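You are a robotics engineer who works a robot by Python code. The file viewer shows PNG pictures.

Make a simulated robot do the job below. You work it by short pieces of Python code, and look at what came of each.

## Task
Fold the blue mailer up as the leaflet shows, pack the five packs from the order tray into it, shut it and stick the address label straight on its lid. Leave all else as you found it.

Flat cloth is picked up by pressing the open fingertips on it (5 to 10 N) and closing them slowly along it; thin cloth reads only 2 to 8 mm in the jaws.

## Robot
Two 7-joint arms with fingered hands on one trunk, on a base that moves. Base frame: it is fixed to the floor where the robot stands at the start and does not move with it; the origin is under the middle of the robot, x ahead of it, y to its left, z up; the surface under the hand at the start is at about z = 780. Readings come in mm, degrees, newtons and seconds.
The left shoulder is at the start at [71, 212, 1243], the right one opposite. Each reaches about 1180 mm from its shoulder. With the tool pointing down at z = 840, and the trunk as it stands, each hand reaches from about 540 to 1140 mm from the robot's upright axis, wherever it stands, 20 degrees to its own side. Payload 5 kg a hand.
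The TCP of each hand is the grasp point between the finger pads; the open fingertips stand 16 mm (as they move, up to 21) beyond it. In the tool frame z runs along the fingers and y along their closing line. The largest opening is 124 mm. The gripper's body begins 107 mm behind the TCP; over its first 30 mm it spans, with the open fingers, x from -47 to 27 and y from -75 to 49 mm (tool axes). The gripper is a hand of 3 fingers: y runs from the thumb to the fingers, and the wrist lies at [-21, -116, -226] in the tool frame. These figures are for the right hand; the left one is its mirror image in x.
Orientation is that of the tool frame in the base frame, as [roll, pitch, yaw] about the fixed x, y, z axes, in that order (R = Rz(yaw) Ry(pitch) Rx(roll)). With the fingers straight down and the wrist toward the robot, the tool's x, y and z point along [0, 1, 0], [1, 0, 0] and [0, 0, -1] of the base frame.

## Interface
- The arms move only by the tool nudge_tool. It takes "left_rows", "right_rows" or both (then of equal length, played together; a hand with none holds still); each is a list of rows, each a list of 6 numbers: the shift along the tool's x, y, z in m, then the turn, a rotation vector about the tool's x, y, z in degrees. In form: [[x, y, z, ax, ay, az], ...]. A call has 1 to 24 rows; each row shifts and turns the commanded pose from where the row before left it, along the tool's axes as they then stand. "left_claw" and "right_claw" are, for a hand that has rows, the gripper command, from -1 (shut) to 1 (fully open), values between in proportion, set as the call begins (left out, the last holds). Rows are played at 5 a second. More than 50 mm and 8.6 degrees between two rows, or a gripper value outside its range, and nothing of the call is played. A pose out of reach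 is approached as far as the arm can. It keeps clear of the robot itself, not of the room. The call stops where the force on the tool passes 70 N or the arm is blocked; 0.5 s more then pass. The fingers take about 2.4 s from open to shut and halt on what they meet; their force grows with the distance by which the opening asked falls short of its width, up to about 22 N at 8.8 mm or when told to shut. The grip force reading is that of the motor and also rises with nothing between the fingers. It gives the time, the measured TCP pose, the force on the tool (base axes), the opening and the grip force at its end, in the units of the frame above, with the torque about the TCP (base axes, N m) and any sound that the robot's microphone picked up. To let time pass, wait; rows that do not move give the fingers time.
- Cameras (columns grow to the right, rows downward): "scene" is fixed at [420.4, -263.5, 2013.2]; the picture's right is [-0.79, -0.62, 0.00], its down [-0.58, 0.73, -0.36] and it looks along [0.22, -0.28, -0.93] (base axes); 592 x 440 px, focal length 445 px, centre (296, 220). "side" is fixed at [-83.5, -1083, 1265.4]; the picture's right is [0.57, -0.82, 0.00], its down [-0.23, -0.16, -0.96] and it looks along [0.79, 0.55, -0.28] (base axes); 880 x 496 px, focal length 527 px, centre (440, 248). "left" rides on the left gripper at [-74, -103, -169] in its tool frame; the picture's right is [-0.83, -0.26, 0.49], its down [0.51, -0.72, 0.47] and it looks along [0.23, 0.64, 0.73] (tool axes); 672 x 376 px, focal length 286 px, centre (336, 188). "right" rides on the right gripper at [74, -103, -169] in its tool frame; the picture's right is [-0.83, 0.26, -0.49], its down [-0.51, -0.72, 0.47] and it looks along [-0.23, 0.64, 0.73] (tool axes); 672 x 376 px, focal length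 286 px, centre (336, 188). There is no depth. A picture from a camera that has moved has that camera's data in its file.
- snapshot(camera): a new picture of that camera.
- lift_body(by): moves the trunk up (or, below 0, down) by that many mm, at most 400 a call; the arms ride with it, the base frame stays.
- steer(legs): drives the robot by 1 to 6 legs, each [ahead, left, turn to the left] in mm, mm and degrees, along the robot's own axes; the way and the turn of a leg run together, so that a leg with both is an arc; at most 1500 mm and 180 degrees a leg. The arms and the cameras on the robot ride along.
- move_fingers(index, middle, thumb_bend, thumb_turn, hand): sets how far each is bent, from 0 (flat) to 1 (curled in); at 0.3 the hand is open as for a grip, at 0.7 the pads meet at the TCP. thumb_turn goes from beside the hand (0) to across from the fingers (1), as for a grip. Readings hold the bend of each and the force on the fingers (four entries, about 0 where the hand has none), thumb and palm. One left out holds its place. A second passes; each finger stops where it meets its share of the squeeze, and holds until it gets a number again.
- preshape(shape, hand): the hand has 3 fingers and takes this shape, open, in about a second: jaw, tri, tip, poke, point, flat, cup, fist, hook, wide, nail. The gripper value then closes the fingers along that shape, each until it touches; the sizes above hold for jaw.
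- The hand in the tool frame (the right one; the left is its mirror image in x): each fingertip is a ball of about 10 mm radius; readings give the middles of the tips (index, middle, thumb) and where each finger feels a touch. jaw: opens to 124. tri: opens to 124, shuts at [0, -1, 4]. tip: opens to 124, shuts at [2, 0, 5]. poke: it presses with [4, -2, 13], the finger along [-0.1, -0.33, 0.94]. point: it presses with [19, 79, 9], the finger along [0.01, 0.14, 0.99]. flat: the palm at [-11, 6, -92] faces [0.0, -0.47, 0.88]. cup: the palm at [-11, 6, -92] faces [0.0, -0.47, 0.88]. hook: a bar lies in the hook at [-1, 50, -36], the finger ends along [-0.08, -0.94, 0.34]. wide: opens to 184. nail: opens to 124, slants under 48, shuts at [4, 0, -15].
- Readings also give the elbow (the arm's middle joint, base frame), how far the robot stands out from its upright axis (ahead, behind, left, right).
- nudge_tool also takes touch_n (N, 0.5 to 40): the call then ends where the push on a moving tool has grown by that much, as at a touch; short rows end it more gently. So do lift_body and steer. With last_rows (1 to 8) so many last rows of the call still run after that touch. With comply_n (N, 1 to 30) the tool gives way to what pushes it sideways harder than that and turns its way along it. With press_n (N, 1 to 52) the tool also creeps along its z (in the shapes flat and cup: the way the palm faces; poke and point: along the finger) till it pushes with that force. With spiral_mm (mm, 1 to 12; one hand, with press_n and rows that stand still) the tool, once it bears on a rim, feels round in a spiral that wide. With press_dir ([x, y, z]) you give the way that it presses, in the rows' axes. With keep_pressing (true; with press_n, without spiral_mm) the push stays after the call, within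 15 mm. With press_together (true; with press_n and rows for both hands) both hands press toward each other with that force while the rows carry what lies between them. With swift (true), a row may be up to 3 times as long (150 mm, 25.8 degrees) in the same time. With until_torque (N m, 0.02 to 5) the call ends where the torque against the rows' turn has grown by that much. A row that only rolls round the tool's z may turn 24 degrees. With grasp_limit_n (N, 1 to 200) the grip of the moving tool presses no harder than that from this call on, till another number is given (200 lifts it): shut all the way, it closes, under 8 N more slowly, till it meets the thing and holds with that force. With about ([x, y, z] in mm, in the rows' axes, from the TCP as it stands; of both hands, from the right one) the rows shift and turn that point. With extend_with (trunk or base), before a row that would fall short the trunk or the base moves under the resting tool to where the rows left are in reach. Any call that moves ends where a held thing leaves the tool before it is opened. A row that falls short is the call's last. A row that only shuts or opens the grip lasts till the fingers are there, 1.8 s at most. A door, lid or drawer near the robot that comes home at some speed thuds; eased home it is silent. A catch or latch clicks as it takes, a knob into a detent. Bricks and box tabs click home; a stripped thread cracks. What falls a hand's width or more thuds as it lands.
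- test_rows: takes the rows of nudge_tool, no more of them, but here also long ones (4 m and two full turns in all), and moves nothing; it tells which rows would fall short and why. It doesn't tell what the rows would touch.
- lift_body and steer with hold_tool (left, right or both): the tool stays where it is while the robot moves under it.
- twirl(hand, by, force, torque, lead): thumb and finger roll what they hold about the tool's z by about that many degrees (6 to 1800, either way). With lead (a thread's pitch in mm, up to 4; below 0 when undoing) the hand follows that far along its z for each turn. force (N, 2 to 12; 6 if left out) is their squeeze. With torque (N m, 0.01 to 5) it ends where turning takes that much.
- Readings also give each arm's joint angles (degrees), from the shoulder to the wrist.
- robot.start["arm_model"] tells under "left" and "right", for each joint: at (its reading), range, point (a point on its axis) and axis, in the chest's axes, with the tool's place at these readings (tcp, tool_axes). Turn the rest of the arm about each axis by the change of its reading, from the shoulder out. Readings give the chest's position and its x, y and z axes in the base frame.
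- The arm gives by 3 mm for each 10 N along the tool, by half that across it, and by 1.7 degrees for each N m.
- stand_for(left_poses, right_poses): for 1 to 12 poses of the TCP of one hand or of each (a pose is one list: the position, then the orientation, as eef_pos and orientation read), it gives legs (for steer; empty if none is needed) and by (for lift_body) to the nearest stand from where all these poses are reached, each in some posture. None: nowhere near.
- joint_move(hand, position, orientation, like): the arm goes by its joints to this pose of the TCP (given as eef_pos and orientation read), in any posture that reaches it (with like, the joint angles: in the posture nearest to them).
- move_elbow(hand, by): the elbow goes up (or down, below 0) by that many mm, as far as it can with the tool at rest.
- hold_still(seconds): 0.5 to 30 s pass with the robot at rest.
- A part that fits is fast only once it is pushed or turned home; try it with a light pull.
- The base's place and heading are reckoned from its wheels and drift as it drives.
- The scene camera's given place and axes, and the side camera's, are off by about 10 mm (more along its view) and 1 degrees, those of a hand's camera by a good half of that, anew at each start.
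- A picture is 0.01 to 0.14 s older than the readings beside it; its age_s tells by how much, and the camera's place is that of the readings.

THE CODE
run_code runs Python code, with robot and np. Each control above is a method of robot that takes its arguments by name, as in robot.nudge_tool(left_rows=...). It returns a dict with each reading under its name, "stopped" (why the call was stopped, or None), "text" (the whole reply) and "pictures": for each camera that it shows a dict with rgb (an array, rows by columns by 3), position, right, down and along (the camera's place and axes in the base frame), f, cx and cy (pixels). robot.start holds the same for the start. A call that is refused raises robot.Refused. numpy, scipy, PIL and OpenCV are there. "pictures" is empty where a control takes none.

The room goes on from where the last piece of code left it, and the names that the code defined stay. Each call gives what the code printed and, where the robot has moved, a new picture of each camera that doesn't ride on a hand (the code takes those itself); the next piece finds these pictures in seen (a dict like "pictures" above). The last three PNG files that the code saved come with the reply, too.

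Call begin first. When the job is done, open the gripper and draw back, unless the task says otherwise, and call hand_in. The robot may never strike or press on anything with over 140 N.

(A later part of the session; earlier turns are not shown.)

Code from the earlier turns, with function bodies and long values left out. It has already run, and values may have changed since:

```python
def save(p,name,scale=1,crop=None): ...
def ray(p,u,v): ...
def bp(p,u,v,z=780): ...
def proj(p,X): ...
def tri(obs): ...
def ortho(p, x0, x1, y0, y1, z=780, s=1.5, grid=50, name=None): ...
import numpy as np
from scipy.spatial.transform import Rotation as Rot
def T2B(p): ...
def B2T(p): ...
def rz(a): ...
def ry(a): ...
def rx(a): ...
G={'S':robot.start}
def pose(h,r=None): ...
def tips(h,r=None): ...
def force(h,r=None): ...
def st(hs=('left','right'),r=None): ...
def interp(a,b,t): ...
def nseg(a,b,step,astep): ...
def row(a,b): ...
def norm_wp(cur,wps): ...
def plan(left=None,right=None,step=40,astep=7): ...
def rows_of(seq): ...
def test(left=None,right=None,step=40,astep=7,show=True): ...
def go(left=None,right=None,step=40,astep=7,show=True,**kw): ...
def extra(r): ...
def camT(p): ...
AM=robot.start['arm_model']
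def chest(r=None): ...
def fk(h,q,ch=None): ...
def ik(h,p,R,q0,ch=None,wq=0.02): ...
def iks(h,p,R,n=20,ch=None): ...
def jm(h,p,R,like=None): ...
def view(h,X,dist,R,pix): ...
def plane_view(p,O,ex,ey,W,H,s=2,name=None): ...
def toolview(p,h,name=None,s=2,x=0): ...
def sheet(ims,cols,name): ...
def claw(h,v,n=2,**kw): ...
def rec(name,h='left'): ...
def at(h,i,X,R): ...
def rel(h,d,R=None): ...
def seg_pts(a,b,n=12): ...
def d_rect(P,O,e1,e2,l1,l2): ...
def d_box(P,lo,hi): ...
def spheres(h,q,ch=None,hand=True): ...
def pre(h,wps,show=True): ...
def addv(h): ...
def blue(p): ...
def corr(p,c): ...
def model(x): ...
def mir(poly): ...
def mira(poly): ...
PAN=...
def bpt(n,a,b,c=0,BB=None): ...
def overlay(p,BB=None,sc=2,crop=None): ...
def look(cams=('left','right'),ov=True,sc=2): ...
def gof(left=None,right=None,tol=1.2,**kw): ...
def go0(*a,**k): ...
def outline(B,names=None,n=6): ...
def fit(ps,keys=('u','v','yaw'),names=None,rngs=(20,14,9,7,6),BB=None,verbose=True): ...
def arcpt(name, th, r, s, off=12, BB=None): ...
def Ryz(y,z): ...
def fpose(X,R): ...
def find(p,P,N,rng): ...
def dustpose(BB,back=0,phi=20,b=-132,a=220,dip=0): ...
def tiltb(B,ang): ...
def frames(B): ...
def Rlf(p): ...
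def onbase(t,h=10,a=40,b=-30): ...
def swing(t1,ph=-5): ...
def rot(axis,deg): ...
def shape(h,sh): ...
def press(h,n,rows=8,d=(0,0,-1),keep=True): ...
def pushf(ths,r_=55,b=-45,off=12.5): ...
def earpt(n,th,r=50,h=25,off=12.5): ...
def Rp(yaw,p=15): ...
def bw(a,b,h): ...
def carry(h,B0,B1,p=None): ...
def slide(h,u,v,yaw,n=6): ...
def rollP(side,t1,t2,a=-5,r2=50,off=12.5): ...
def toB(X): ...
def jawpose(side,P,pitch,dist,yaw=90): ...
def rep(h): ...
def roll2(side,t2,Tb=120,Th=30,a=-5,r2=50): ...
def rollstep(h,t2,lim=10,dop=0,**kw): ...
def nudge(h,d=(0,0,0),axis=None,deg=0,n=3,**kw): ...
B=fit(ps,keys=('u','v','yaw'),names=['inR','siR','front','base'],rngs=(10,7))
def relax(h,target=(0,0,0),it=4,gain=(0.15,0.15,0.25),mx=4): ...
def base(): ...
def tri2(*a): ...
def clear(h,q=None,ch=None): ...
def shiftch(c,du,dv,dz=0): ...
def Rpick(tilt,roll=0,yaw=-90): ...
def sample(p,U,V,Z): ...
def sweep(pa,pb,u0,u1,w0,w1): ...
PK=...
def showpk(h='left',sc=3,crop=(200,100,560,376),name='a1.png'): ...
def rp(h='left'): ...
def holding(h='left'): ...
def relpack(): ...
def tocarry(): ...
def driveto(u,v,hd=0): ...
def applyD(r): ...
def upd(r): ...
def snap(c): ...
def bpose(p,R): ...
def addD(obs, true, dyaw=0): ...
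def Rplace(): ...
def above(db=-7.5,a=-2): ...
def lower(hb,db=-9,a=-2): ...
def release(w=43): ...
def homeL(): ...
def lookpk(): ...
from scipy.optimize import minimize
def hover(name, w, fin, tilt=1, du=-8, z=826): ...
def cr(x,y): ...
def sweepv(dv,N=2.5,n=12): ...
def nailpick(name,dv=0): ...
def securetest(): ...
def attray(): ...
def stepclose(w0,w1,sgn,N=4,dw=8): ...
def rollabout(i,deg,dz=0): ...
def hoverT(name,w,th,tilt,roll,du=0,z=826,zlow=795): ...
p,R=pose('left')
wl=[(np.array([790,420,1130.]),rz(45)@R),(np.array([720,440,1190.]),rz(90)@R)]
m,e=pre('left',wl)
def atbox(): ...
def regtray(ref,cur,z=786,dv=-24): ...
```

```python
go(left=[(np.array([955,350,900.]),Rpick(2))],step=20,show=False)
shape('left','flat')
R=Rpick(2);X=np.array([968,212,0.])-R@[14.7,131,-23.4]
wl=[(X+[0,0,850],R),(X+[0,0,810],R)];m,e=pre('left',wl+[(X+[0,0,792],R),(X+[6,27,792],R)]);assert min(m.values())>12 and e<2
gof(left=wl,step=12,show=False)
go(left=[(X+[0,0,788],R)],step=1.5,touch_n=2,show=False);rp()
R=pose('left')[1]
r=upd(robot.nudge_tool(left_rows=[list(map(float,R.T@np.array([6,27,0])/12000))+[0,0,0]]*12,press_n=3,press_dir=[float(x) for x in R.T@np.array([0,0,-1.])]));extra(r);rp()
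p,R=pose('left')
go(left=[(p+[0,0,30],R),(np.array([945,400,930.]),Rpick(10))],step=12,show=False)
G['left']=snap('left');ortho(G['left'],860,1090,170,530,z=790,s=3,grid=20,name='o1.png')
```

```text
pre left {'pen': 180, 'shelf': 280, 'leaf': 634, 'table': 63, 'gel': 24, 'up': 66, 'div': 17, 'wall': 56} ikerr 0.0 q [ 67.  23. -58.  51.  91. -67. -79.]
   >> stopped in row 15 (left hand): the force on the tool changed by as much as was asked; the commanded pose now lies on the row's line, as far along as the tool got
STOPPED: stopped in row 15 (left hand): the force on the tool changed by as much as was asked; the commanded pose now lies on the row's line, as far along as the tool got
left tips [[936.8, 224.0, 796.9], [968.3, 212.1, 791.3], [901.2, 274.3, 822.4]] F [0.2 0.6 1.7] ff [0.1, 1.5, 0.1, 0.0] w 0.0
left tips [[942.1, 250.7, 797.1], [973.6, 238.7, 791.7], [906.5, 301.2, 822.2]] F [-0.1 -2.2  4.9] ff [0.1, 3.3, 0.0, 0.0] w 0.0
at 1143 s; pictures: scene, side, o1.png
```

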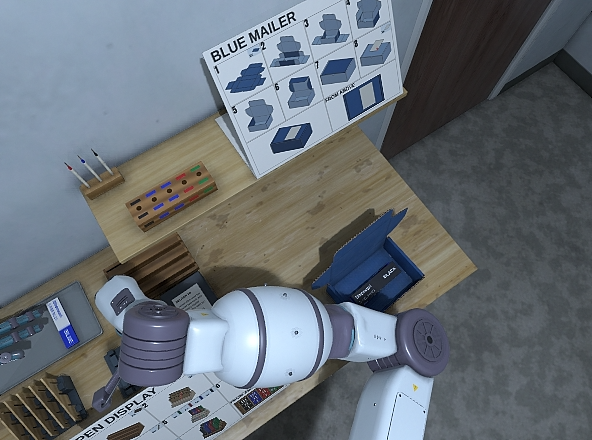

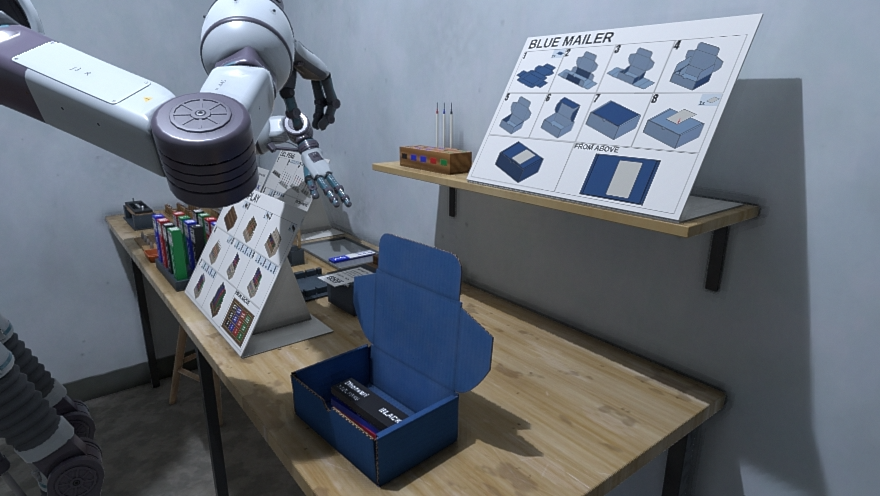

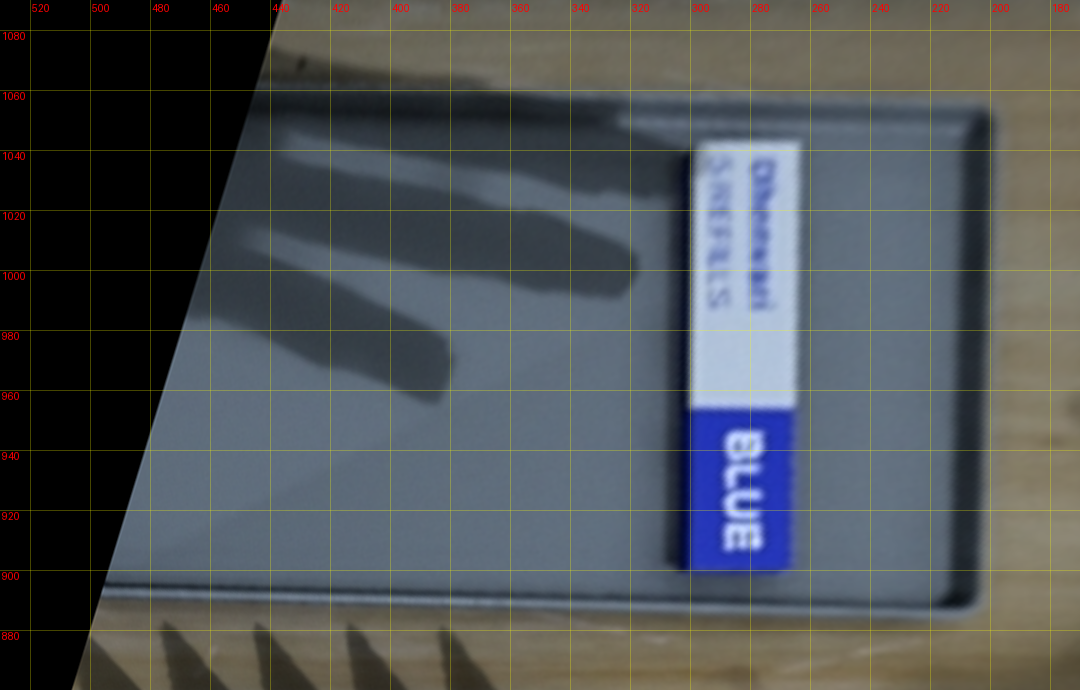

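```python
PK['wb'].update(c=(971.5,282.5),yaw=-1.6)
go(left=[(np.array([968,285,880.]),Rpick(1))],step=20,show=False)
shape('left','nail');claw('left',46/62-1,n=6)
nailpick('wb');G['Rg']=pose('left')[1];G['pyaw']=-1.6
nudge('left',(0,0,16),n=3);rp();securetest();showpk()
```

```text
pre left {'pen': 138, 'shelf': 228, 'leaf': 578, 'table': 73, 'gel': 104, 'up': 92, 'div': 45, 'wall': 31} ikerr 0.0 q [ 70.  13. -58.  42.  89. -69. -79.]
left tips [[970.2, 247.3, 812.1], [987.0, 283.7, 854.7], [972.6, 315.1, 813.1]] F [-0.3  0.8  0.6] ff [0.0, 0.0, 0.0, 0.0] w 47.7
L p [974.4 282.5 779.2] y [-0.02, -1.0, 0.0] z [0.0, -0.0, -1.0] F [ 1.  -0.5  3.7] w 47.8 g 0.1 ff [3.6, 0.0, 0.1, 0.0, 0.0, 0.0] elb [ 588.  545. 1101.] q [70, 13, -57, 42, 88, -69, -78]
left tips [[970.8, 249.1, 794.6], [987.3, 285.9, 837.0], [972.6, 317.0, 795.2]] F [ 0.9 -0.3  4. ] ff [3.9, 0.0, 0.0, 0.0] w 45.7
left tips [[970.0, 260.6, 794.0], [987.5, 286.1, 848.4], [971.6, 307.7, 796.1]] F [-0.8 -0.1  2.2] ff [6.3, 0.1, 4.4, 0.0] w 28.7
[[-6.2, 16.6, -10.9], None, [-2.8, -18.3, -11.4]]
left tips [[968.6, 260.1, 808.3], [987.3, 286.7, 862.9], [971.9, 309.6, 809.4]] F [-0.5  0.6 -0.1] ff [3.4, 0.0, 4.0, 0.1] w 28.0
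left tips [[968.1, 261.6, 807.5], [987.4, 286.7, 862.6], [971.9, 309.6, 809.1]] F [-0.2  0.3 -0.2] ff [4.3, 0.0, 4.7, 0.0] w 27.3
left tips [[970.2, 259.3, 808.4], [989.8, 285.8, 863.5], [973.7, 308.7, 810.1]] F [-0.9 -0.3 -0.8] ff [5.5, 0.0, 5.6, 0.0] w 26.7
[[-0.7, 16.3, -9.7], None, [2.1, -18.1, -6.5]]
at 1175 s; pictures: scene, side, a2.png, a1.png
```

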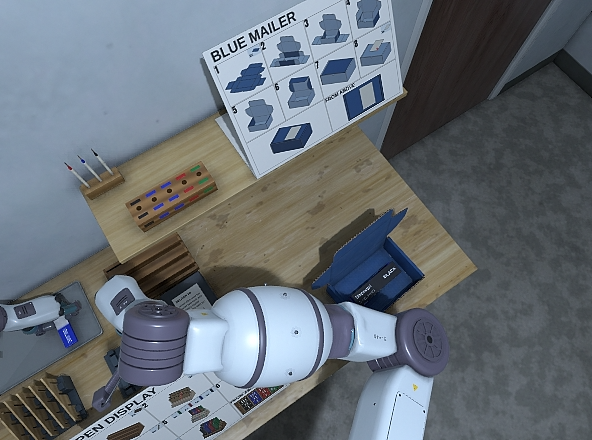

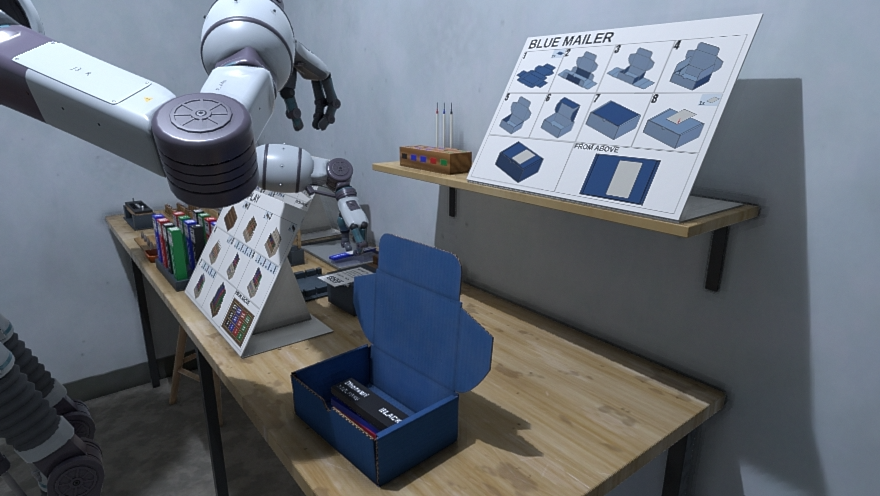

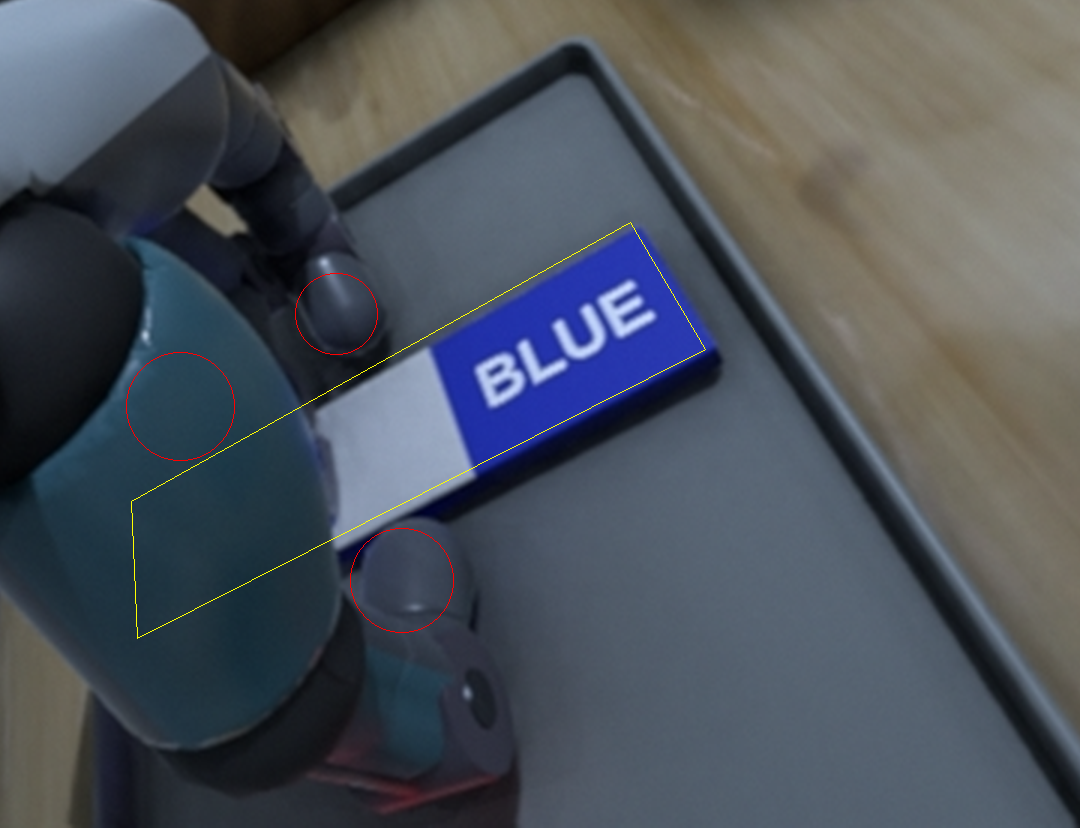

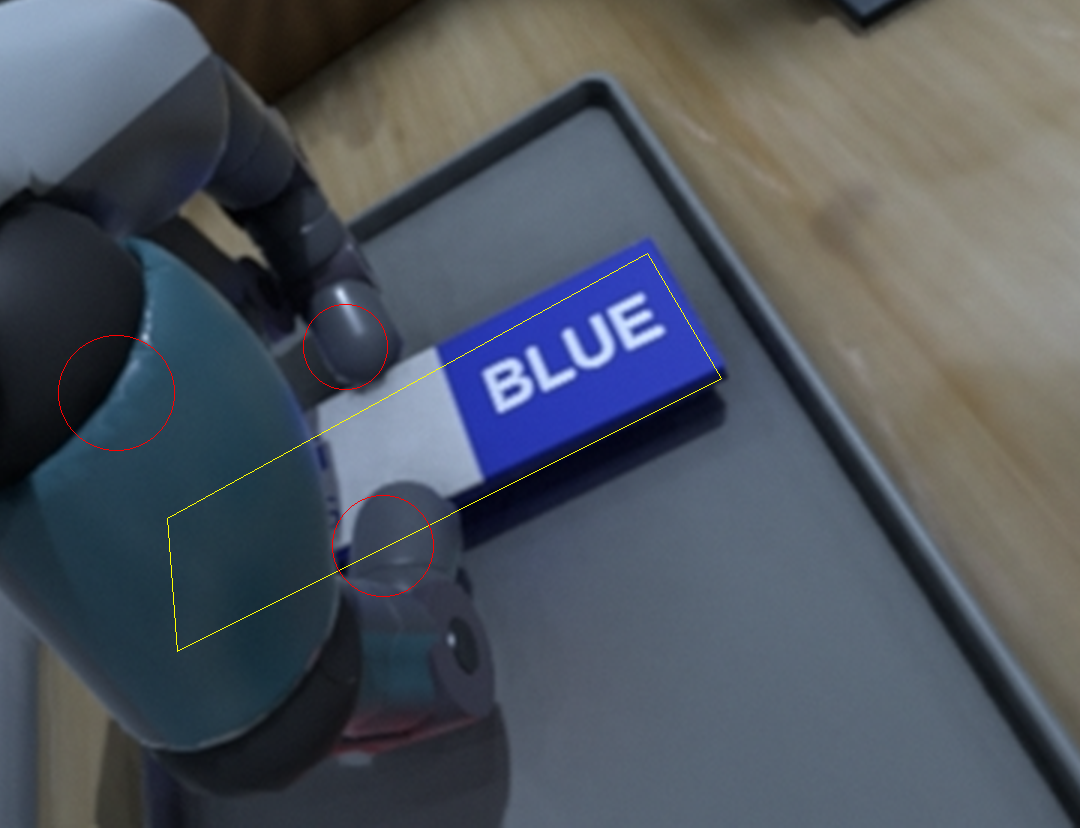

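```python
upd(robot.hold_still(seconds=8));rp();print(G['S'].get('left_touch'))
assert G['S']['left_width']>25.5
PK.pop('wb')
p,R=pose('left')
wl=[(p+[0,0,60],R),(np.array([880,300,1020.]),R)];m,e=pre('left',wl);assert min(m.values())>12
go(left=wl,step=20,show=False);G['lab1']=snap('left');overlay(G['lab1'],False,3,(250,0,600,250)).save('a1.png')
wl=[(np.array([790,400,1140.]),rz(45)@R),(np.array([740,440,1190.]),rz(90)@R)];m,e=pre('left',wl);assert min(m.values())>12
go(left=wl,step=22,astep=5,show=False);assert holding()
atbox();look(('left','right'));print(holding(),G['S']['left_width'])
```

```text
left tips [[970.5, 260.4, 809.5], [989.8, 285.8, 863.5], [973.7, 308.7, 810.1]] F [-0.6  0.2  0.2] ff [5.3, 0.1, 5.4, 0.0] w 26.6
[[-0.7, 15.4, -8.2], None, [1.2, -19.1, -5.7]]
pre left {'pen': 150, 'shelf': 208, 'leaf': 565, 'table': 119, 'gel': 108, 'up': 101, 'div': 83, 'wall': 29} ikerr 0.0 q [ 73.  31. -54.  85.  89. -79. -47.]
pre left {'pen': 194, 'shelf': 241, 'leaf': 594, 'table': 302, 'gel': 249, 'up': 178, 'div': 219, 'wall': 164} ikerr 0.0 q [  73.   52.  -44.  132.   54. -101.   59.]
base [ -94.4 -559.7    0.2] None
fit {'u': 581.7, 'v': -469.4, 'yaw': 4.1} [69, 96] 0.49
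fit {'u': 583.1, 'v': -469.4, 'yaw': 4.2, 'lid': -3.5} [49, 78] 0.35
drift step [2.9 7.4] 0.34 base [ -90.9 -556.3    0.5]
True 25.7
at 1199 s; pictures: scene, side, a1.png, left.png, right.png
```

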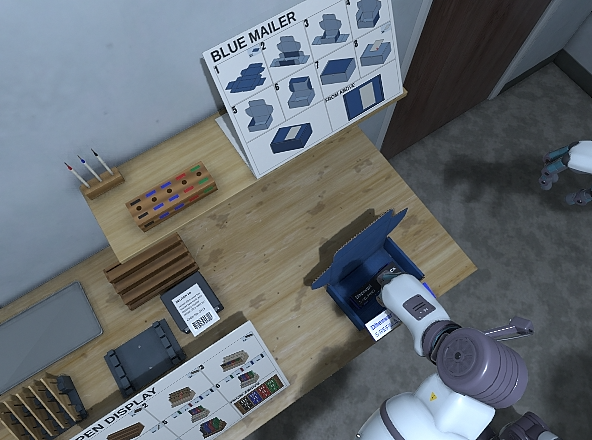

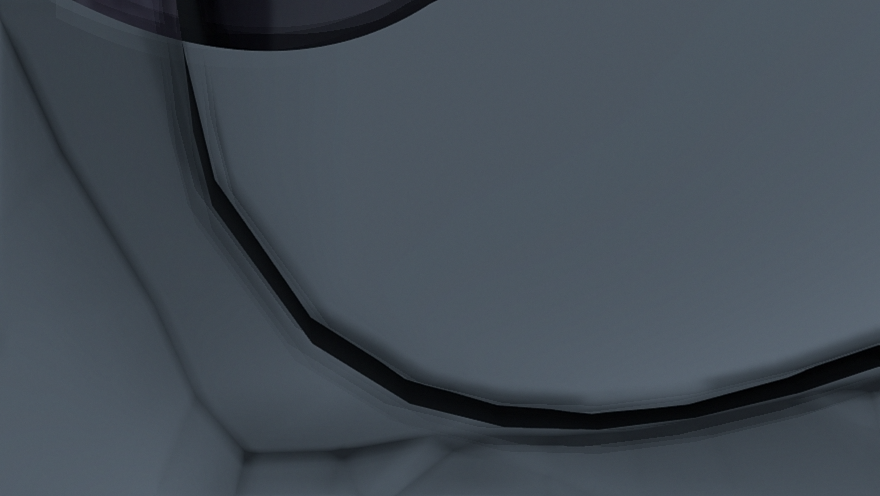

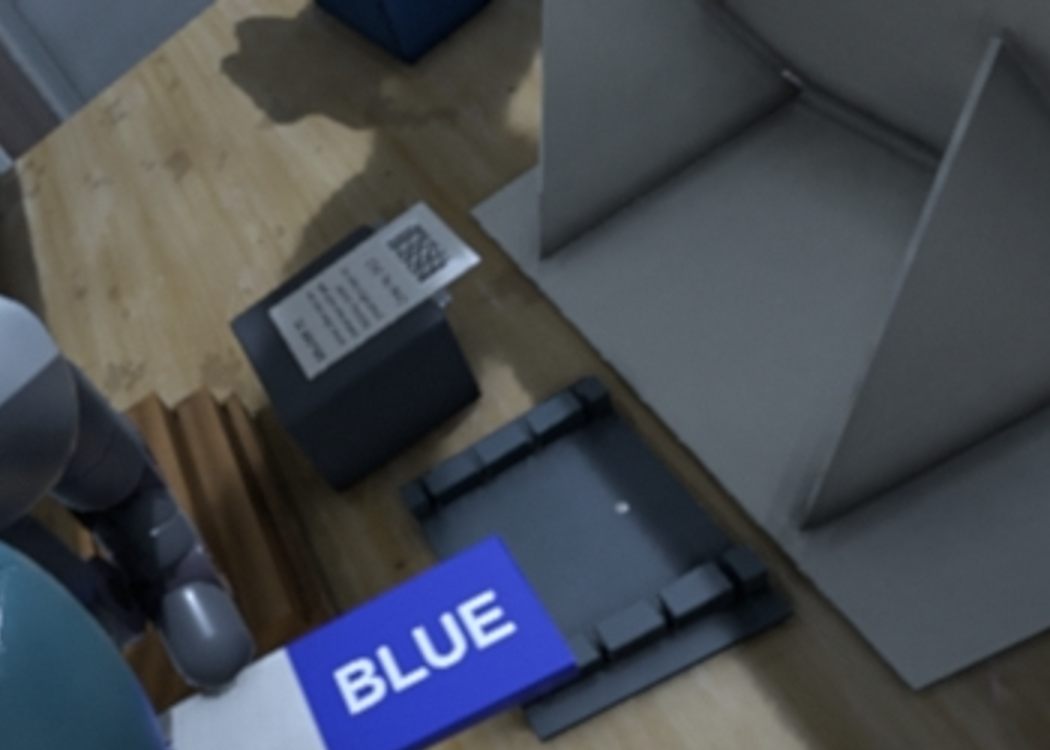

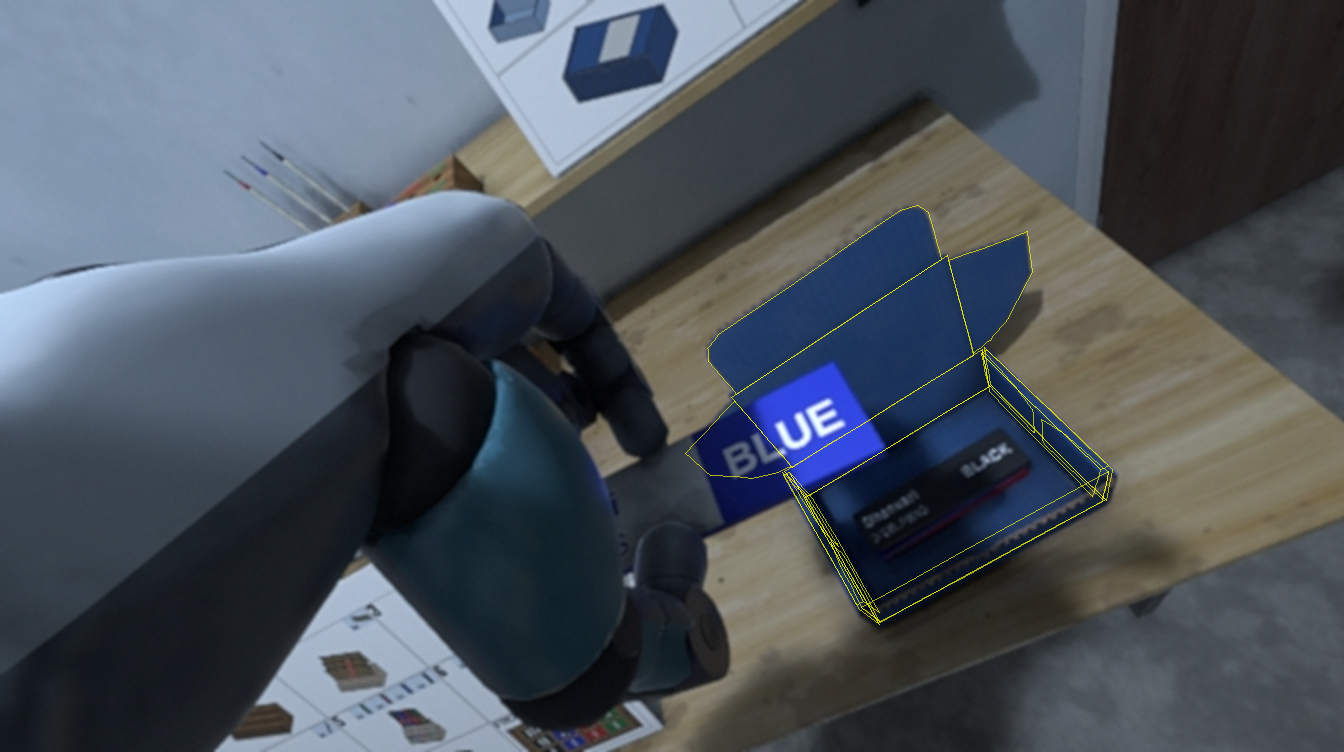

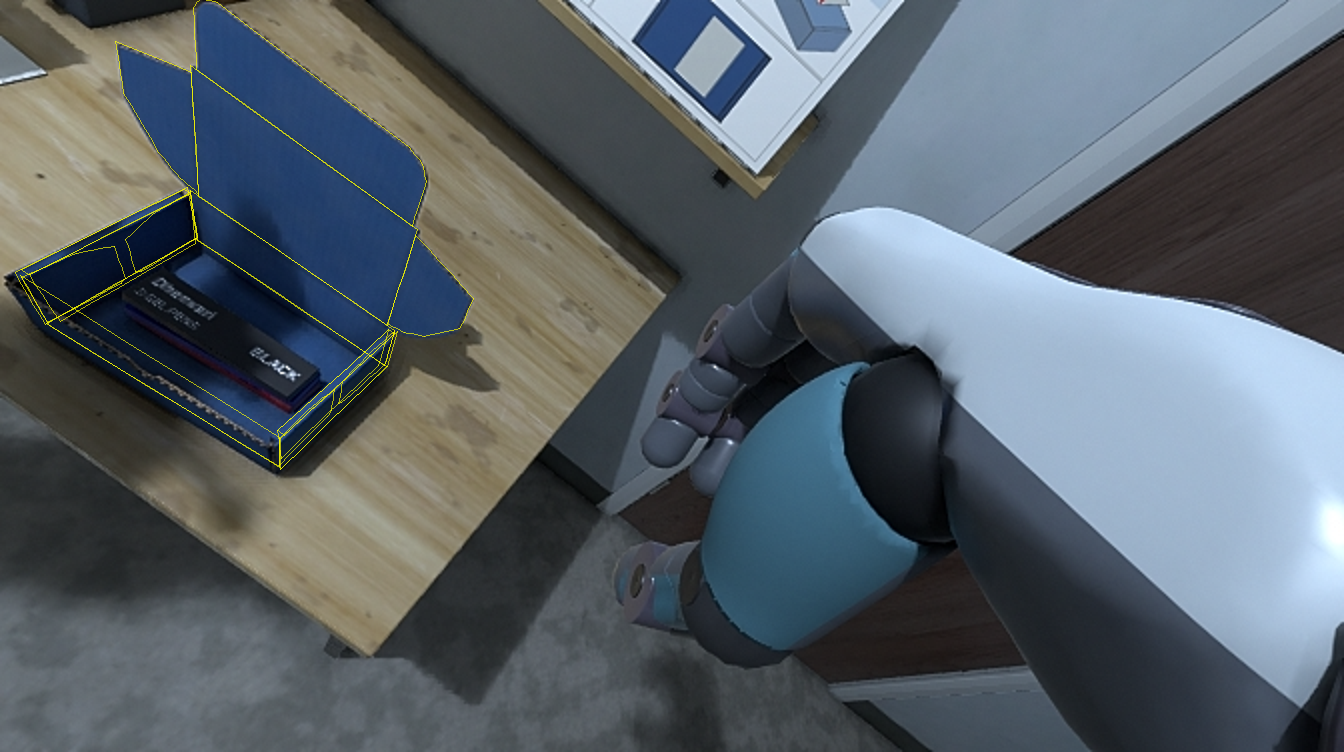

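```python
above(db=0,a=-5);lower(26,db=0,a=-5);look(('left',),ov=False)
assert 36<toB(pose('left')[0])[2]<50
release(w=38);look(('right',))
G['left']=snap('left');overlay(G['left'],None,2).save('a1.png')
```

```text
pre left {'pen': 237, 'shelf': 274, 'leaf': 283, 'table': 187, 'gel': 902, 'up': 406, 'div': 552, 'wall': 481} ikerr 0.0 q [ 60.  38. -66. 110.  23. -82.  68.]
L p [ 578.5 -462.9  891.3] y [1.0, 0.08, -0.01] z [-0.01, -0.0, -1.0] F [ 0.5 -0.  -0.5] w 25.7 g 5.2 ff [5.3, 0.0, 0.0, 0.0, 5.4, 0.1] elb [ 229.  -76. 1086.] q [60, 38, -65, 110, 23, -82, 67]
[-4.8  0.5 60.9] None
   >> stopped in row 9 (left hand): the force on the tool changed by as much as was asked; the commanded pose now lies on the row's line, as far along as the tool got
STOPPED: stopped in row 9 (left hand): the force on the tool changed by as much as was asked; the commanded pose now lies on the row's line, as far along as the tool got
[-5.8 -0.7 45.1] stopped in row 9 (left hand): the force on the tool changed by as much as was asked; the commanded pose now lies on the row's line, as far along as the tool got
left tips [[603.5, -465.5, 841.8], [575.3, -450.2, 896.3], [555.3, -468.8, 843.3]] F [-1.   0.4  0.6] ff [4.9, 0.1, 5.5, 0.0] w 26.2
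left tips [[609.1, -464.2, 841.8], [574.0, -451.2, 884.1], [550.7, -469.0, 842.3]] F [-0.2  0.3 -0.3] ff [0.0, 0.0, 0.0, 0.1] w 37.0
at 1215 s; pictures: scene, side, left.png, right.png, a1.png
```

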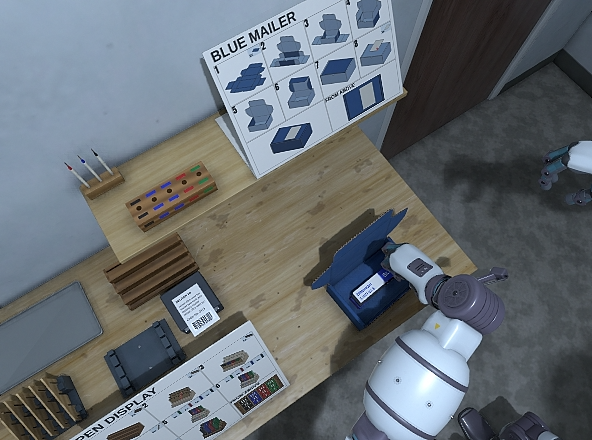

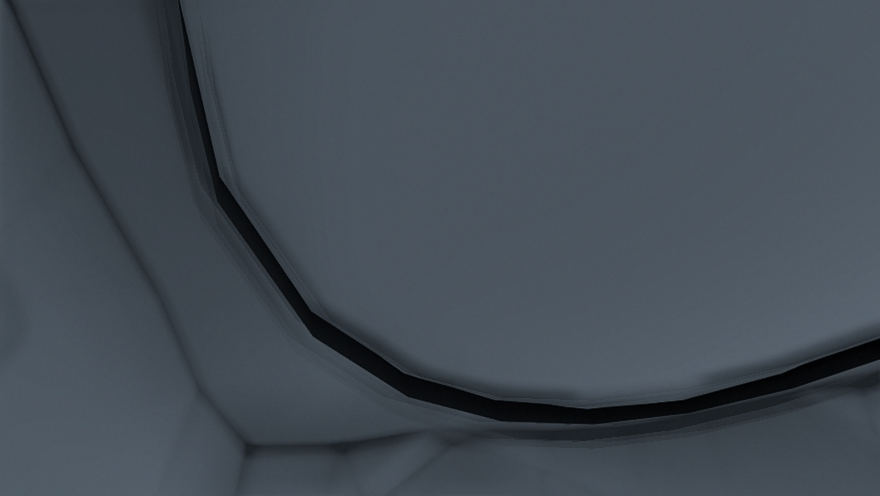

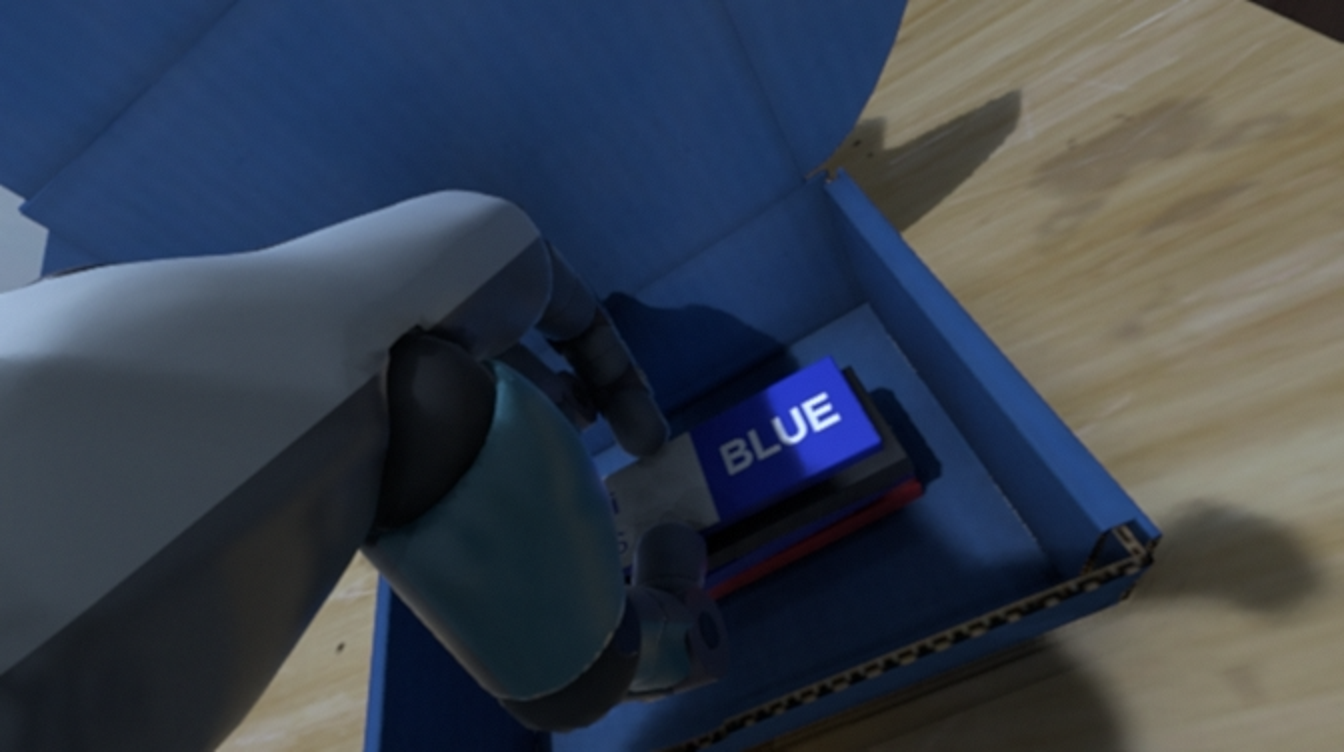

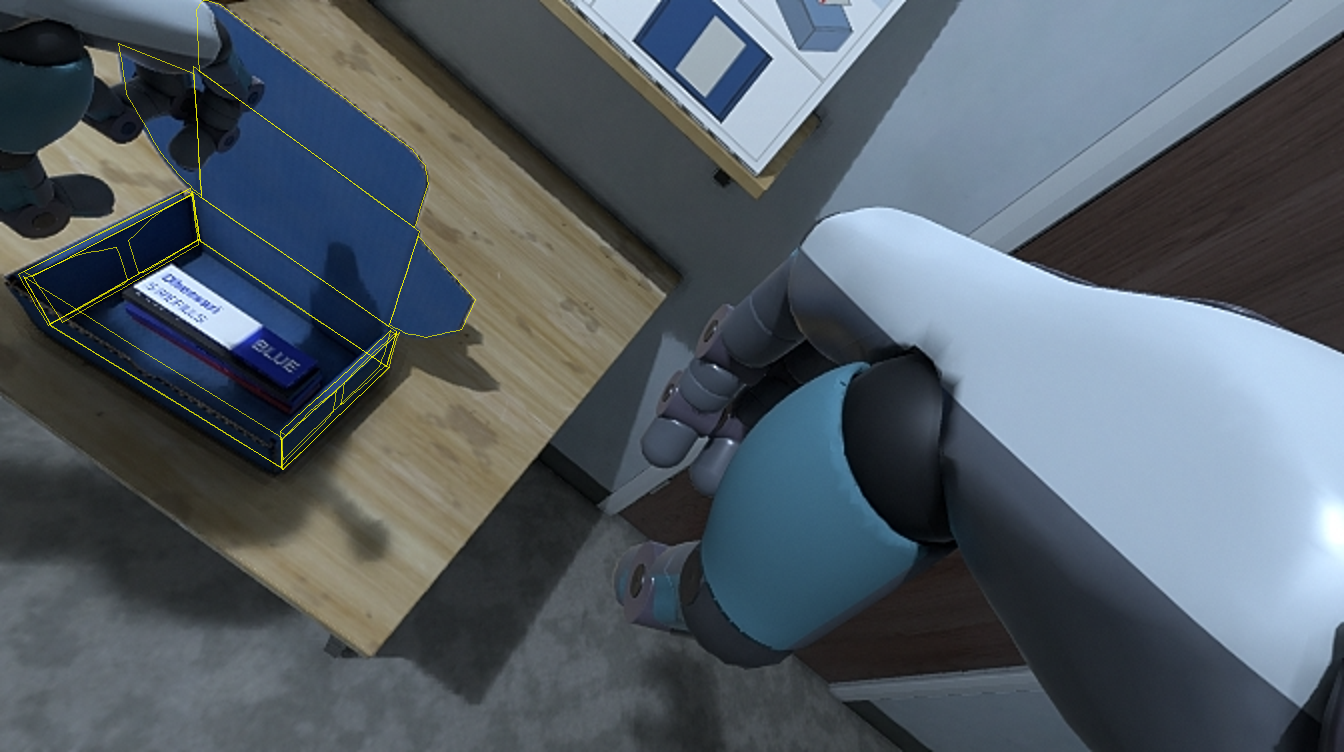

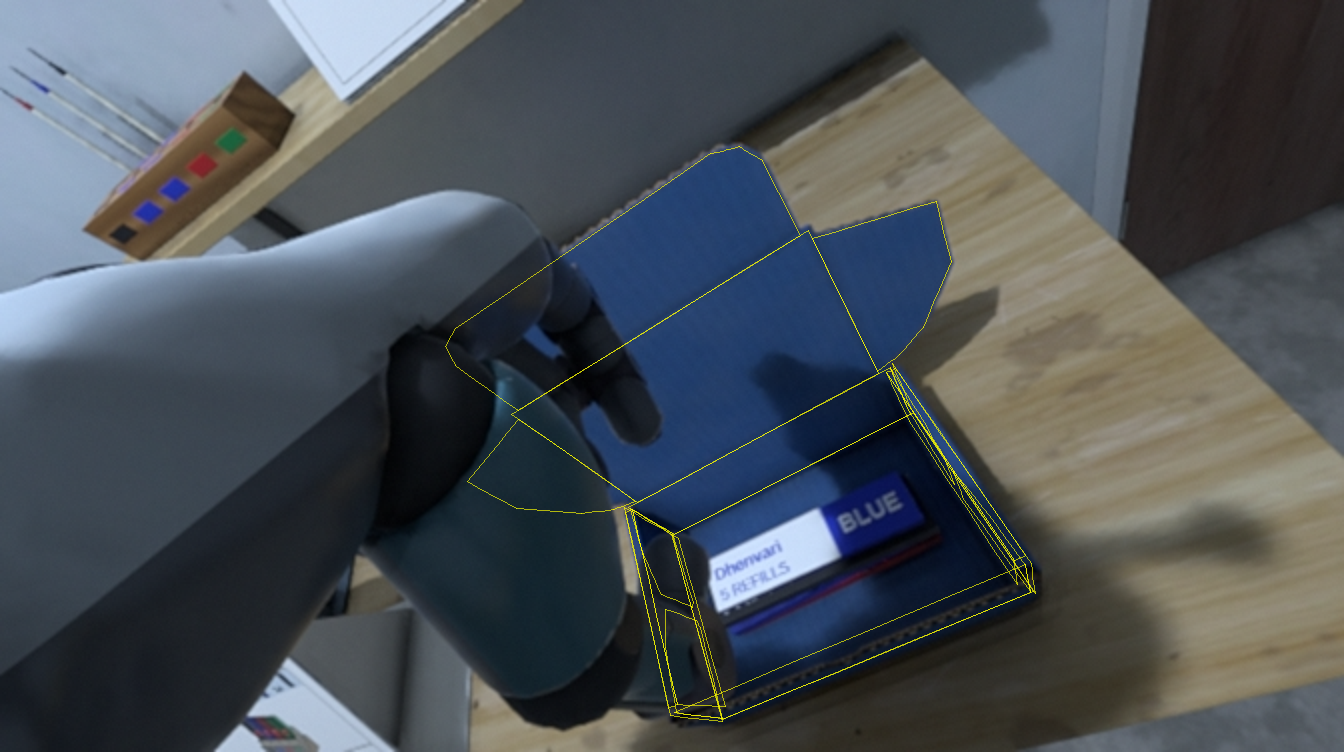

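```python
for k in ('lid','tuck','duL','duR','front','back','inR','riR','siR'): print(k,PAN[k])
homeL();shape('left','jaw')
driveto(-60,-450,0)
ps=[snap('left'),snap('right')];G['wood']=True
Bh=fit(ps,BB=B,rngs=(20,14,9,7,6));addD((Bh['u'],Bh['v']),(B['u'],B['v']),B['yaw']-Bh['yaw'])
sd=snap('side');overlay(sd,False,3,(470,10,770,230)).save('a1.png')
```

```text
lid ('back', (139.3, 0), (1, 0), [(139.3, -96.8), (274, -96.8), (274, 96.8), (139.3, 96.8)])
tuck ('lid', (274, 0), (1, 0), [(274, -92), (322, -92), (334, -86), (339, -74), (339, 74), (334, 86), (322, 92), (274, 92)])
duL ('lid', (0, 96.8), (0, 1), [(142, 96.8), (146, 114), (160, 133), (200, 159), (246, 159), (268, 96.8)])
duR ('lid', (0, -96.8), (0, -1), [(142, -96.8), (146, -114), (160, -133), (200, -159), (246, -159), (268, -96.8)])
front ('base', (-69, 0), (-1, 0), [(-69, -105.3), (-139.3, -105.3), (-139.3, 105.3), (-69, 105.3)])
back ('base', (69, 0), (1, 0), [(69, -105.3), (139.3, -105.3), (139.3, 105.3), (69, 105.3)])
inR ('riR', (0, -185.5), (0, -1), [(-66, -185.5), (-63, -254.5), (63, -254.5), (66, -185.5)])
riR ('siR', (0, -179.5), (0, -1), [(-66, -179.5), (-66, -185.5), (66, -185.5), (66, -179.5)])
siR ('base', (0, -107.5), (0, -1), [(-70, -107.5), (-70, -179.5), (70, -179.5), (70, -107.5)])
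pre left {'pen': 298, 'shelf': 324, 'leaf': 333, 'table': 352, 'gel': 902, 'up': 402, 'div': 551, 'wall': 530} ikerr 0.0 q [  75.   51.  -47.  131.   53. -101.   60.]
base [ -64.1 -449.6    0.1] None
fit {'u': 586.6, 'v': -463.0, 'yaw': 4.5} [57, 51] 0.38
drift step [-0.6  1. ] -0.03 base [ -64.6 -448.2    0.1]
at 1221 s; pictures: scene, side, a1.png
```

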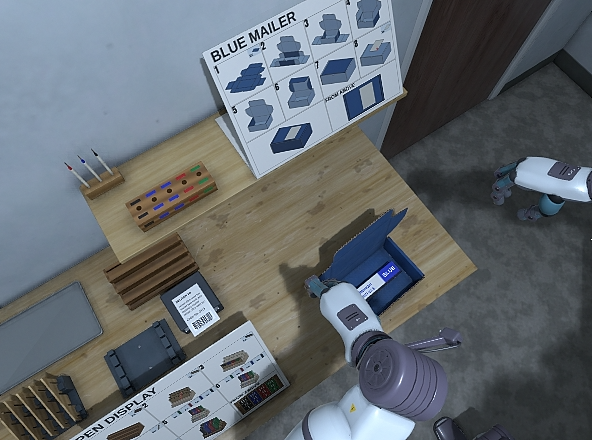

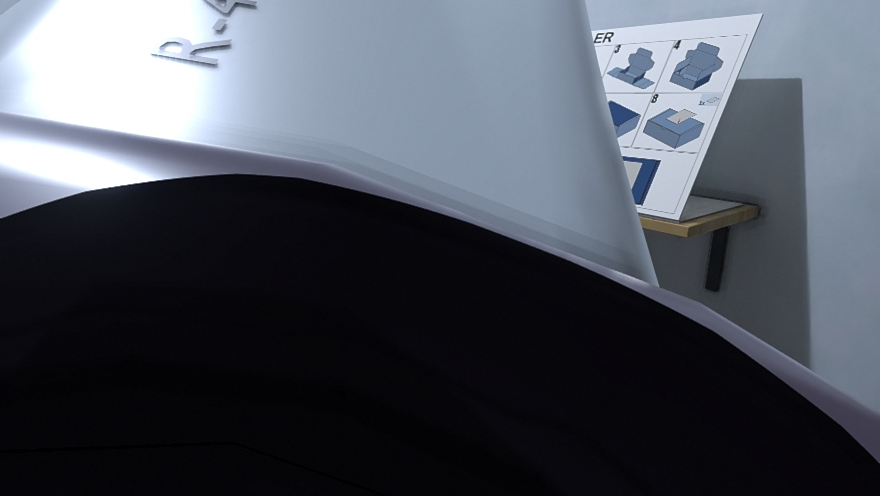

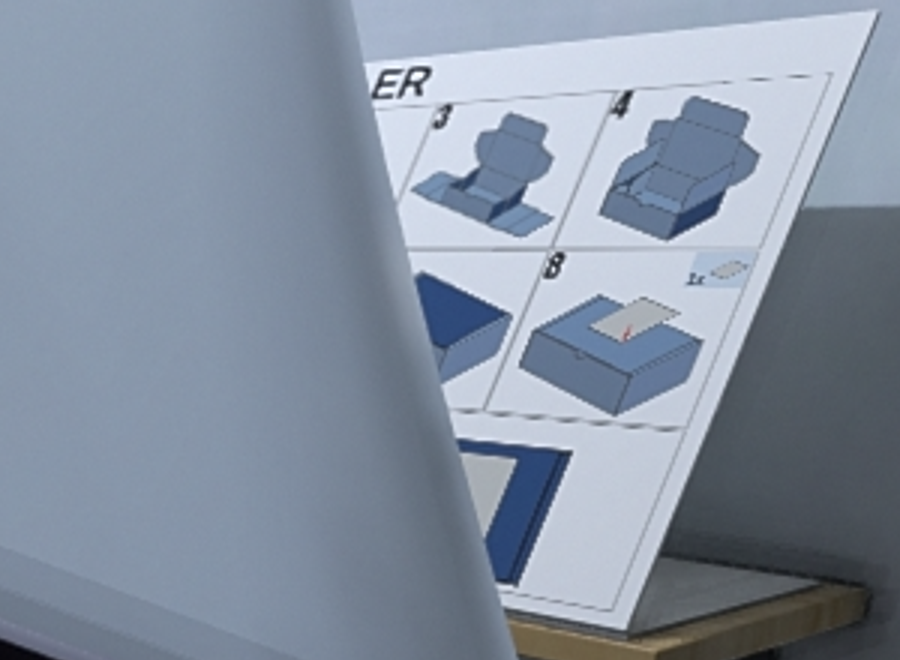

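```python
def LF(s,b,p,BB=None): return bpt('lid',139.3+s,b,p,BB)
def tuckpose(th,gam,rf=47,b=-30,BB=None,yawoff=0):
    BB=dict(BB or B);BB['tuck']=th;al=np.radians(gam-th)
    F=bpt('tuck',274+rf,b,-11.5,BB);T=bpt('tuck',274+rf-23.5*np.tan(al),b,12,BB)
    y=(F-T)/np.linalg.norm(F-T);x=frames(BB)['base'][0][:,1];z=np.cross(x,y);R=np.array([x,y,z]).T
    if yawoff: R=Rot.from_rotvec(y*np.radians(yawoff)).as_matrix()@R
    return ((F+T)/2-R@[-2,0,4.5],R),23.5/np.cos(al)-20.5
TK=[(0,42),(15,55),(30,66),(45,75),(60,83),(80,91),(97,97)]
B['tuck']=0
c0=chest();print(c0[0],AM['right']['range'] if 'range' in AM['right'] else [j['range'] for j in AM['right']])
def path_ik(h,wps,ch,q=None):
    q=np.array(G['S'][h+'_joint angles']) if q is None else q;out=[];p0=None
    for p,R in wps:
        for k in range(3): q,e=ik(h,p,R,q,ch)
        c=clear(h,q,ch);k=min(c,key=c.get);out.append((round(float(e),1),k,c[k],q.round().astype(int).tolist()))
    return out
for du in (0,-120):
    print(du)
    for o in path_ik('right',[tuckpose(*t)[0] for t in TK],shiftch(c0,du,0)): print('  ',o)
test(right=[(np.array([560,-560,1120.]),Rp(0,30))]+[tuckpose(*t)[0] for t in TK])
```

```text
[ -54.5 -448.3 1356.1] [[-66.0, 170.0], [-23.0, 147.0], [-147.0, 147.0], [2.0, 144.0], [-164.0, 164.0], [-115.0, 115.0], [-172.0, 172.0]]
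0
   (0.0, 'table', 235, [48, 32, -53, 117, -15, -66, 62])
   (0.0, 'table', 212, [42, 33, -54, 117, -35, -59, 72])
   (0.0, 'table', 189, [38, 33, -55, 115, -55, -54, 84])
   (0.0, 'table', 148, [36, 33, -57, 112, -72, -55, 97])
   (0.0, 'table', 109, [36, 33, -60, 107, -85, -58, 108])
   (0.0, 'table', 65, [37, 32, -63, 101, -97, -65, 117])
   (0.0, 'table', 29, [37, 31, -66, 96, -105, -70, 124])
-120
   (0.0, 'shelf', 250, [55, 26, -50, 100, -10, -56, 58])
   (0.0, 'table', 230, [48, 25, -48, 101, -32, -48, 69])
   (0.0, 'table', 189, [43, 24, -47, 99, -54, -42, 84])
   (0.0, 'table', 148, [41, 25, -50, 96, -73, -43, 101])
   (0.0, 'table', 109, [42, 25, -54, 92, -88, -49, 115])
   (0.0, 'table', 65, [43, 25, -58, 86, -100, -57, 126])
   (0.0, 'table', 29, [44, 23, -61, 79, -107, -64, 133])
every row is in reach
right fingertips at the last pose, as now bent (base frame): [[431.0, -679.0, 1009.0], [425.0, -702.0, 1009.0], [430.0, -687.0, 959.0]]
at 1221 s; pictures: scene, side
```

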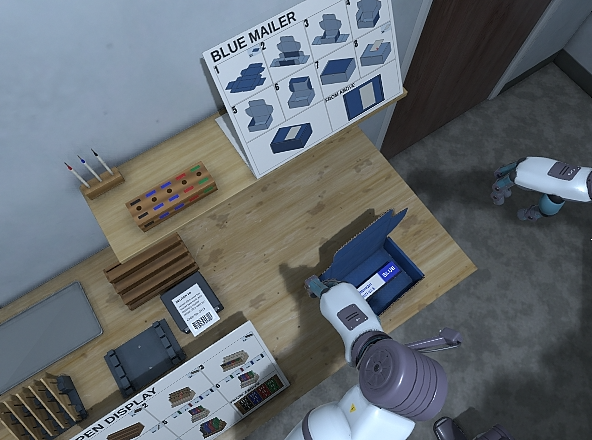

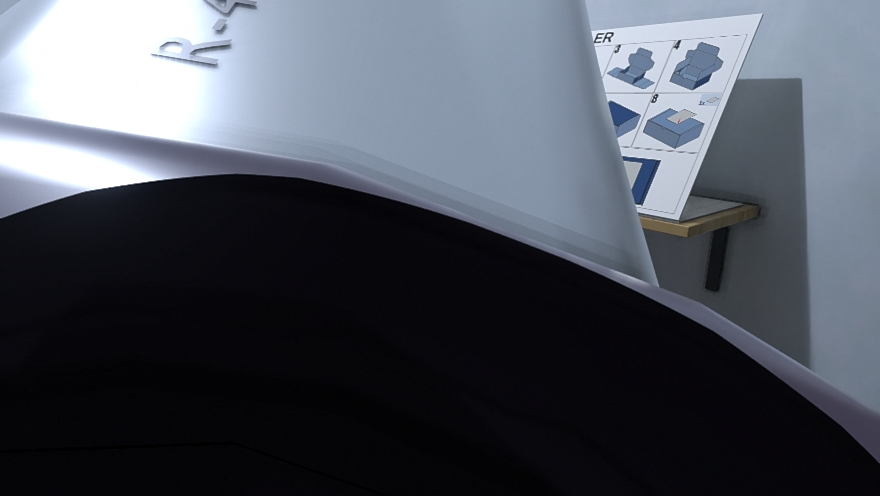

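```python
RL=Rp(-90,0)
wl=[(bw(-60,140,260),Rp(-55,0)),(bw(-22,103.5,130),RL),(bw(-22,103.5,100),RL)]
(p0,R0),w0=tuckpose(0,42)
wr=[(np.array([540,-600,1160.]),Rp(0,25)),(p0+[-3,0,90],R0)]
m1,e1=pre('left',wl+[(bw(-22,103.5,45),RL)]);m2,e2=pre('right',wr);test(left=wl,right=wr)
assert min(m1.values())>15 and min(m2.values())>15
go(left=wl,right=wr,step=25,astep=6,left_claw=34/62-1,right_claw=50/62-1)
look(('left','right'))
```

```text
pre left {'pen': 71, 'shelf': 251, 'leaf': 265, 'table': 121, 'gel': 795, 'up': 306, 'div': 447, 'wall': 461} ikerr 0.0 q [ 56.  41. -60.  95.  82. -62. -47.]
pre right {'pen': 347, 'shelf': 267, 'leaf': 275, 'table': 289, 'gel': 1119, 'up': 753, 'div': 803, 'wall': 463} ikerr 0.0 q [ 55.  32. -51. 122.  -7. -74.  57.]
every row is in reach
left fingertips at the last pose, as now bent (base frame): [[384.0, -612.0, 879.0], [407.0, -618.0, 878.0], [427.0, -476.0, 881.0]]
right fingertips at the last pose, as now bent (base frame): [[495.0, -696.0, 1128.0], [489.0, -718.0, 1128.0], [454.0, -693.0, 1098.0]]
L p [ 556.  -361.4  882.3] y [0.08, -1.0, 0.0] z [0.0, -0.0, -1.0] F [ 0.4  0.  -0.4] w 35.0 g 0.1 ff [0.1, 0.1, 0.0, 0.0, 0.0, 0.0] elb [ 247.   62. 1102.] q [59, 42, -59, 100, 83, -64, -43]
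R p [ 665.9 -485.3 1115.7] y [0.79, 0.06, 0.62] z [0.61, 0.05, -0.79] F [-0.4  0.4  0.1] w 46.3 g 0.1 ff [0.0, 0.1, 0.1, 0.0, 0.1, 0.0] elb [ 260. -892. 1049.] q [55, 32, -51, 122, -6, -74, 58]
at 1225 s; pictures: scene, side, left.png, right.png
```

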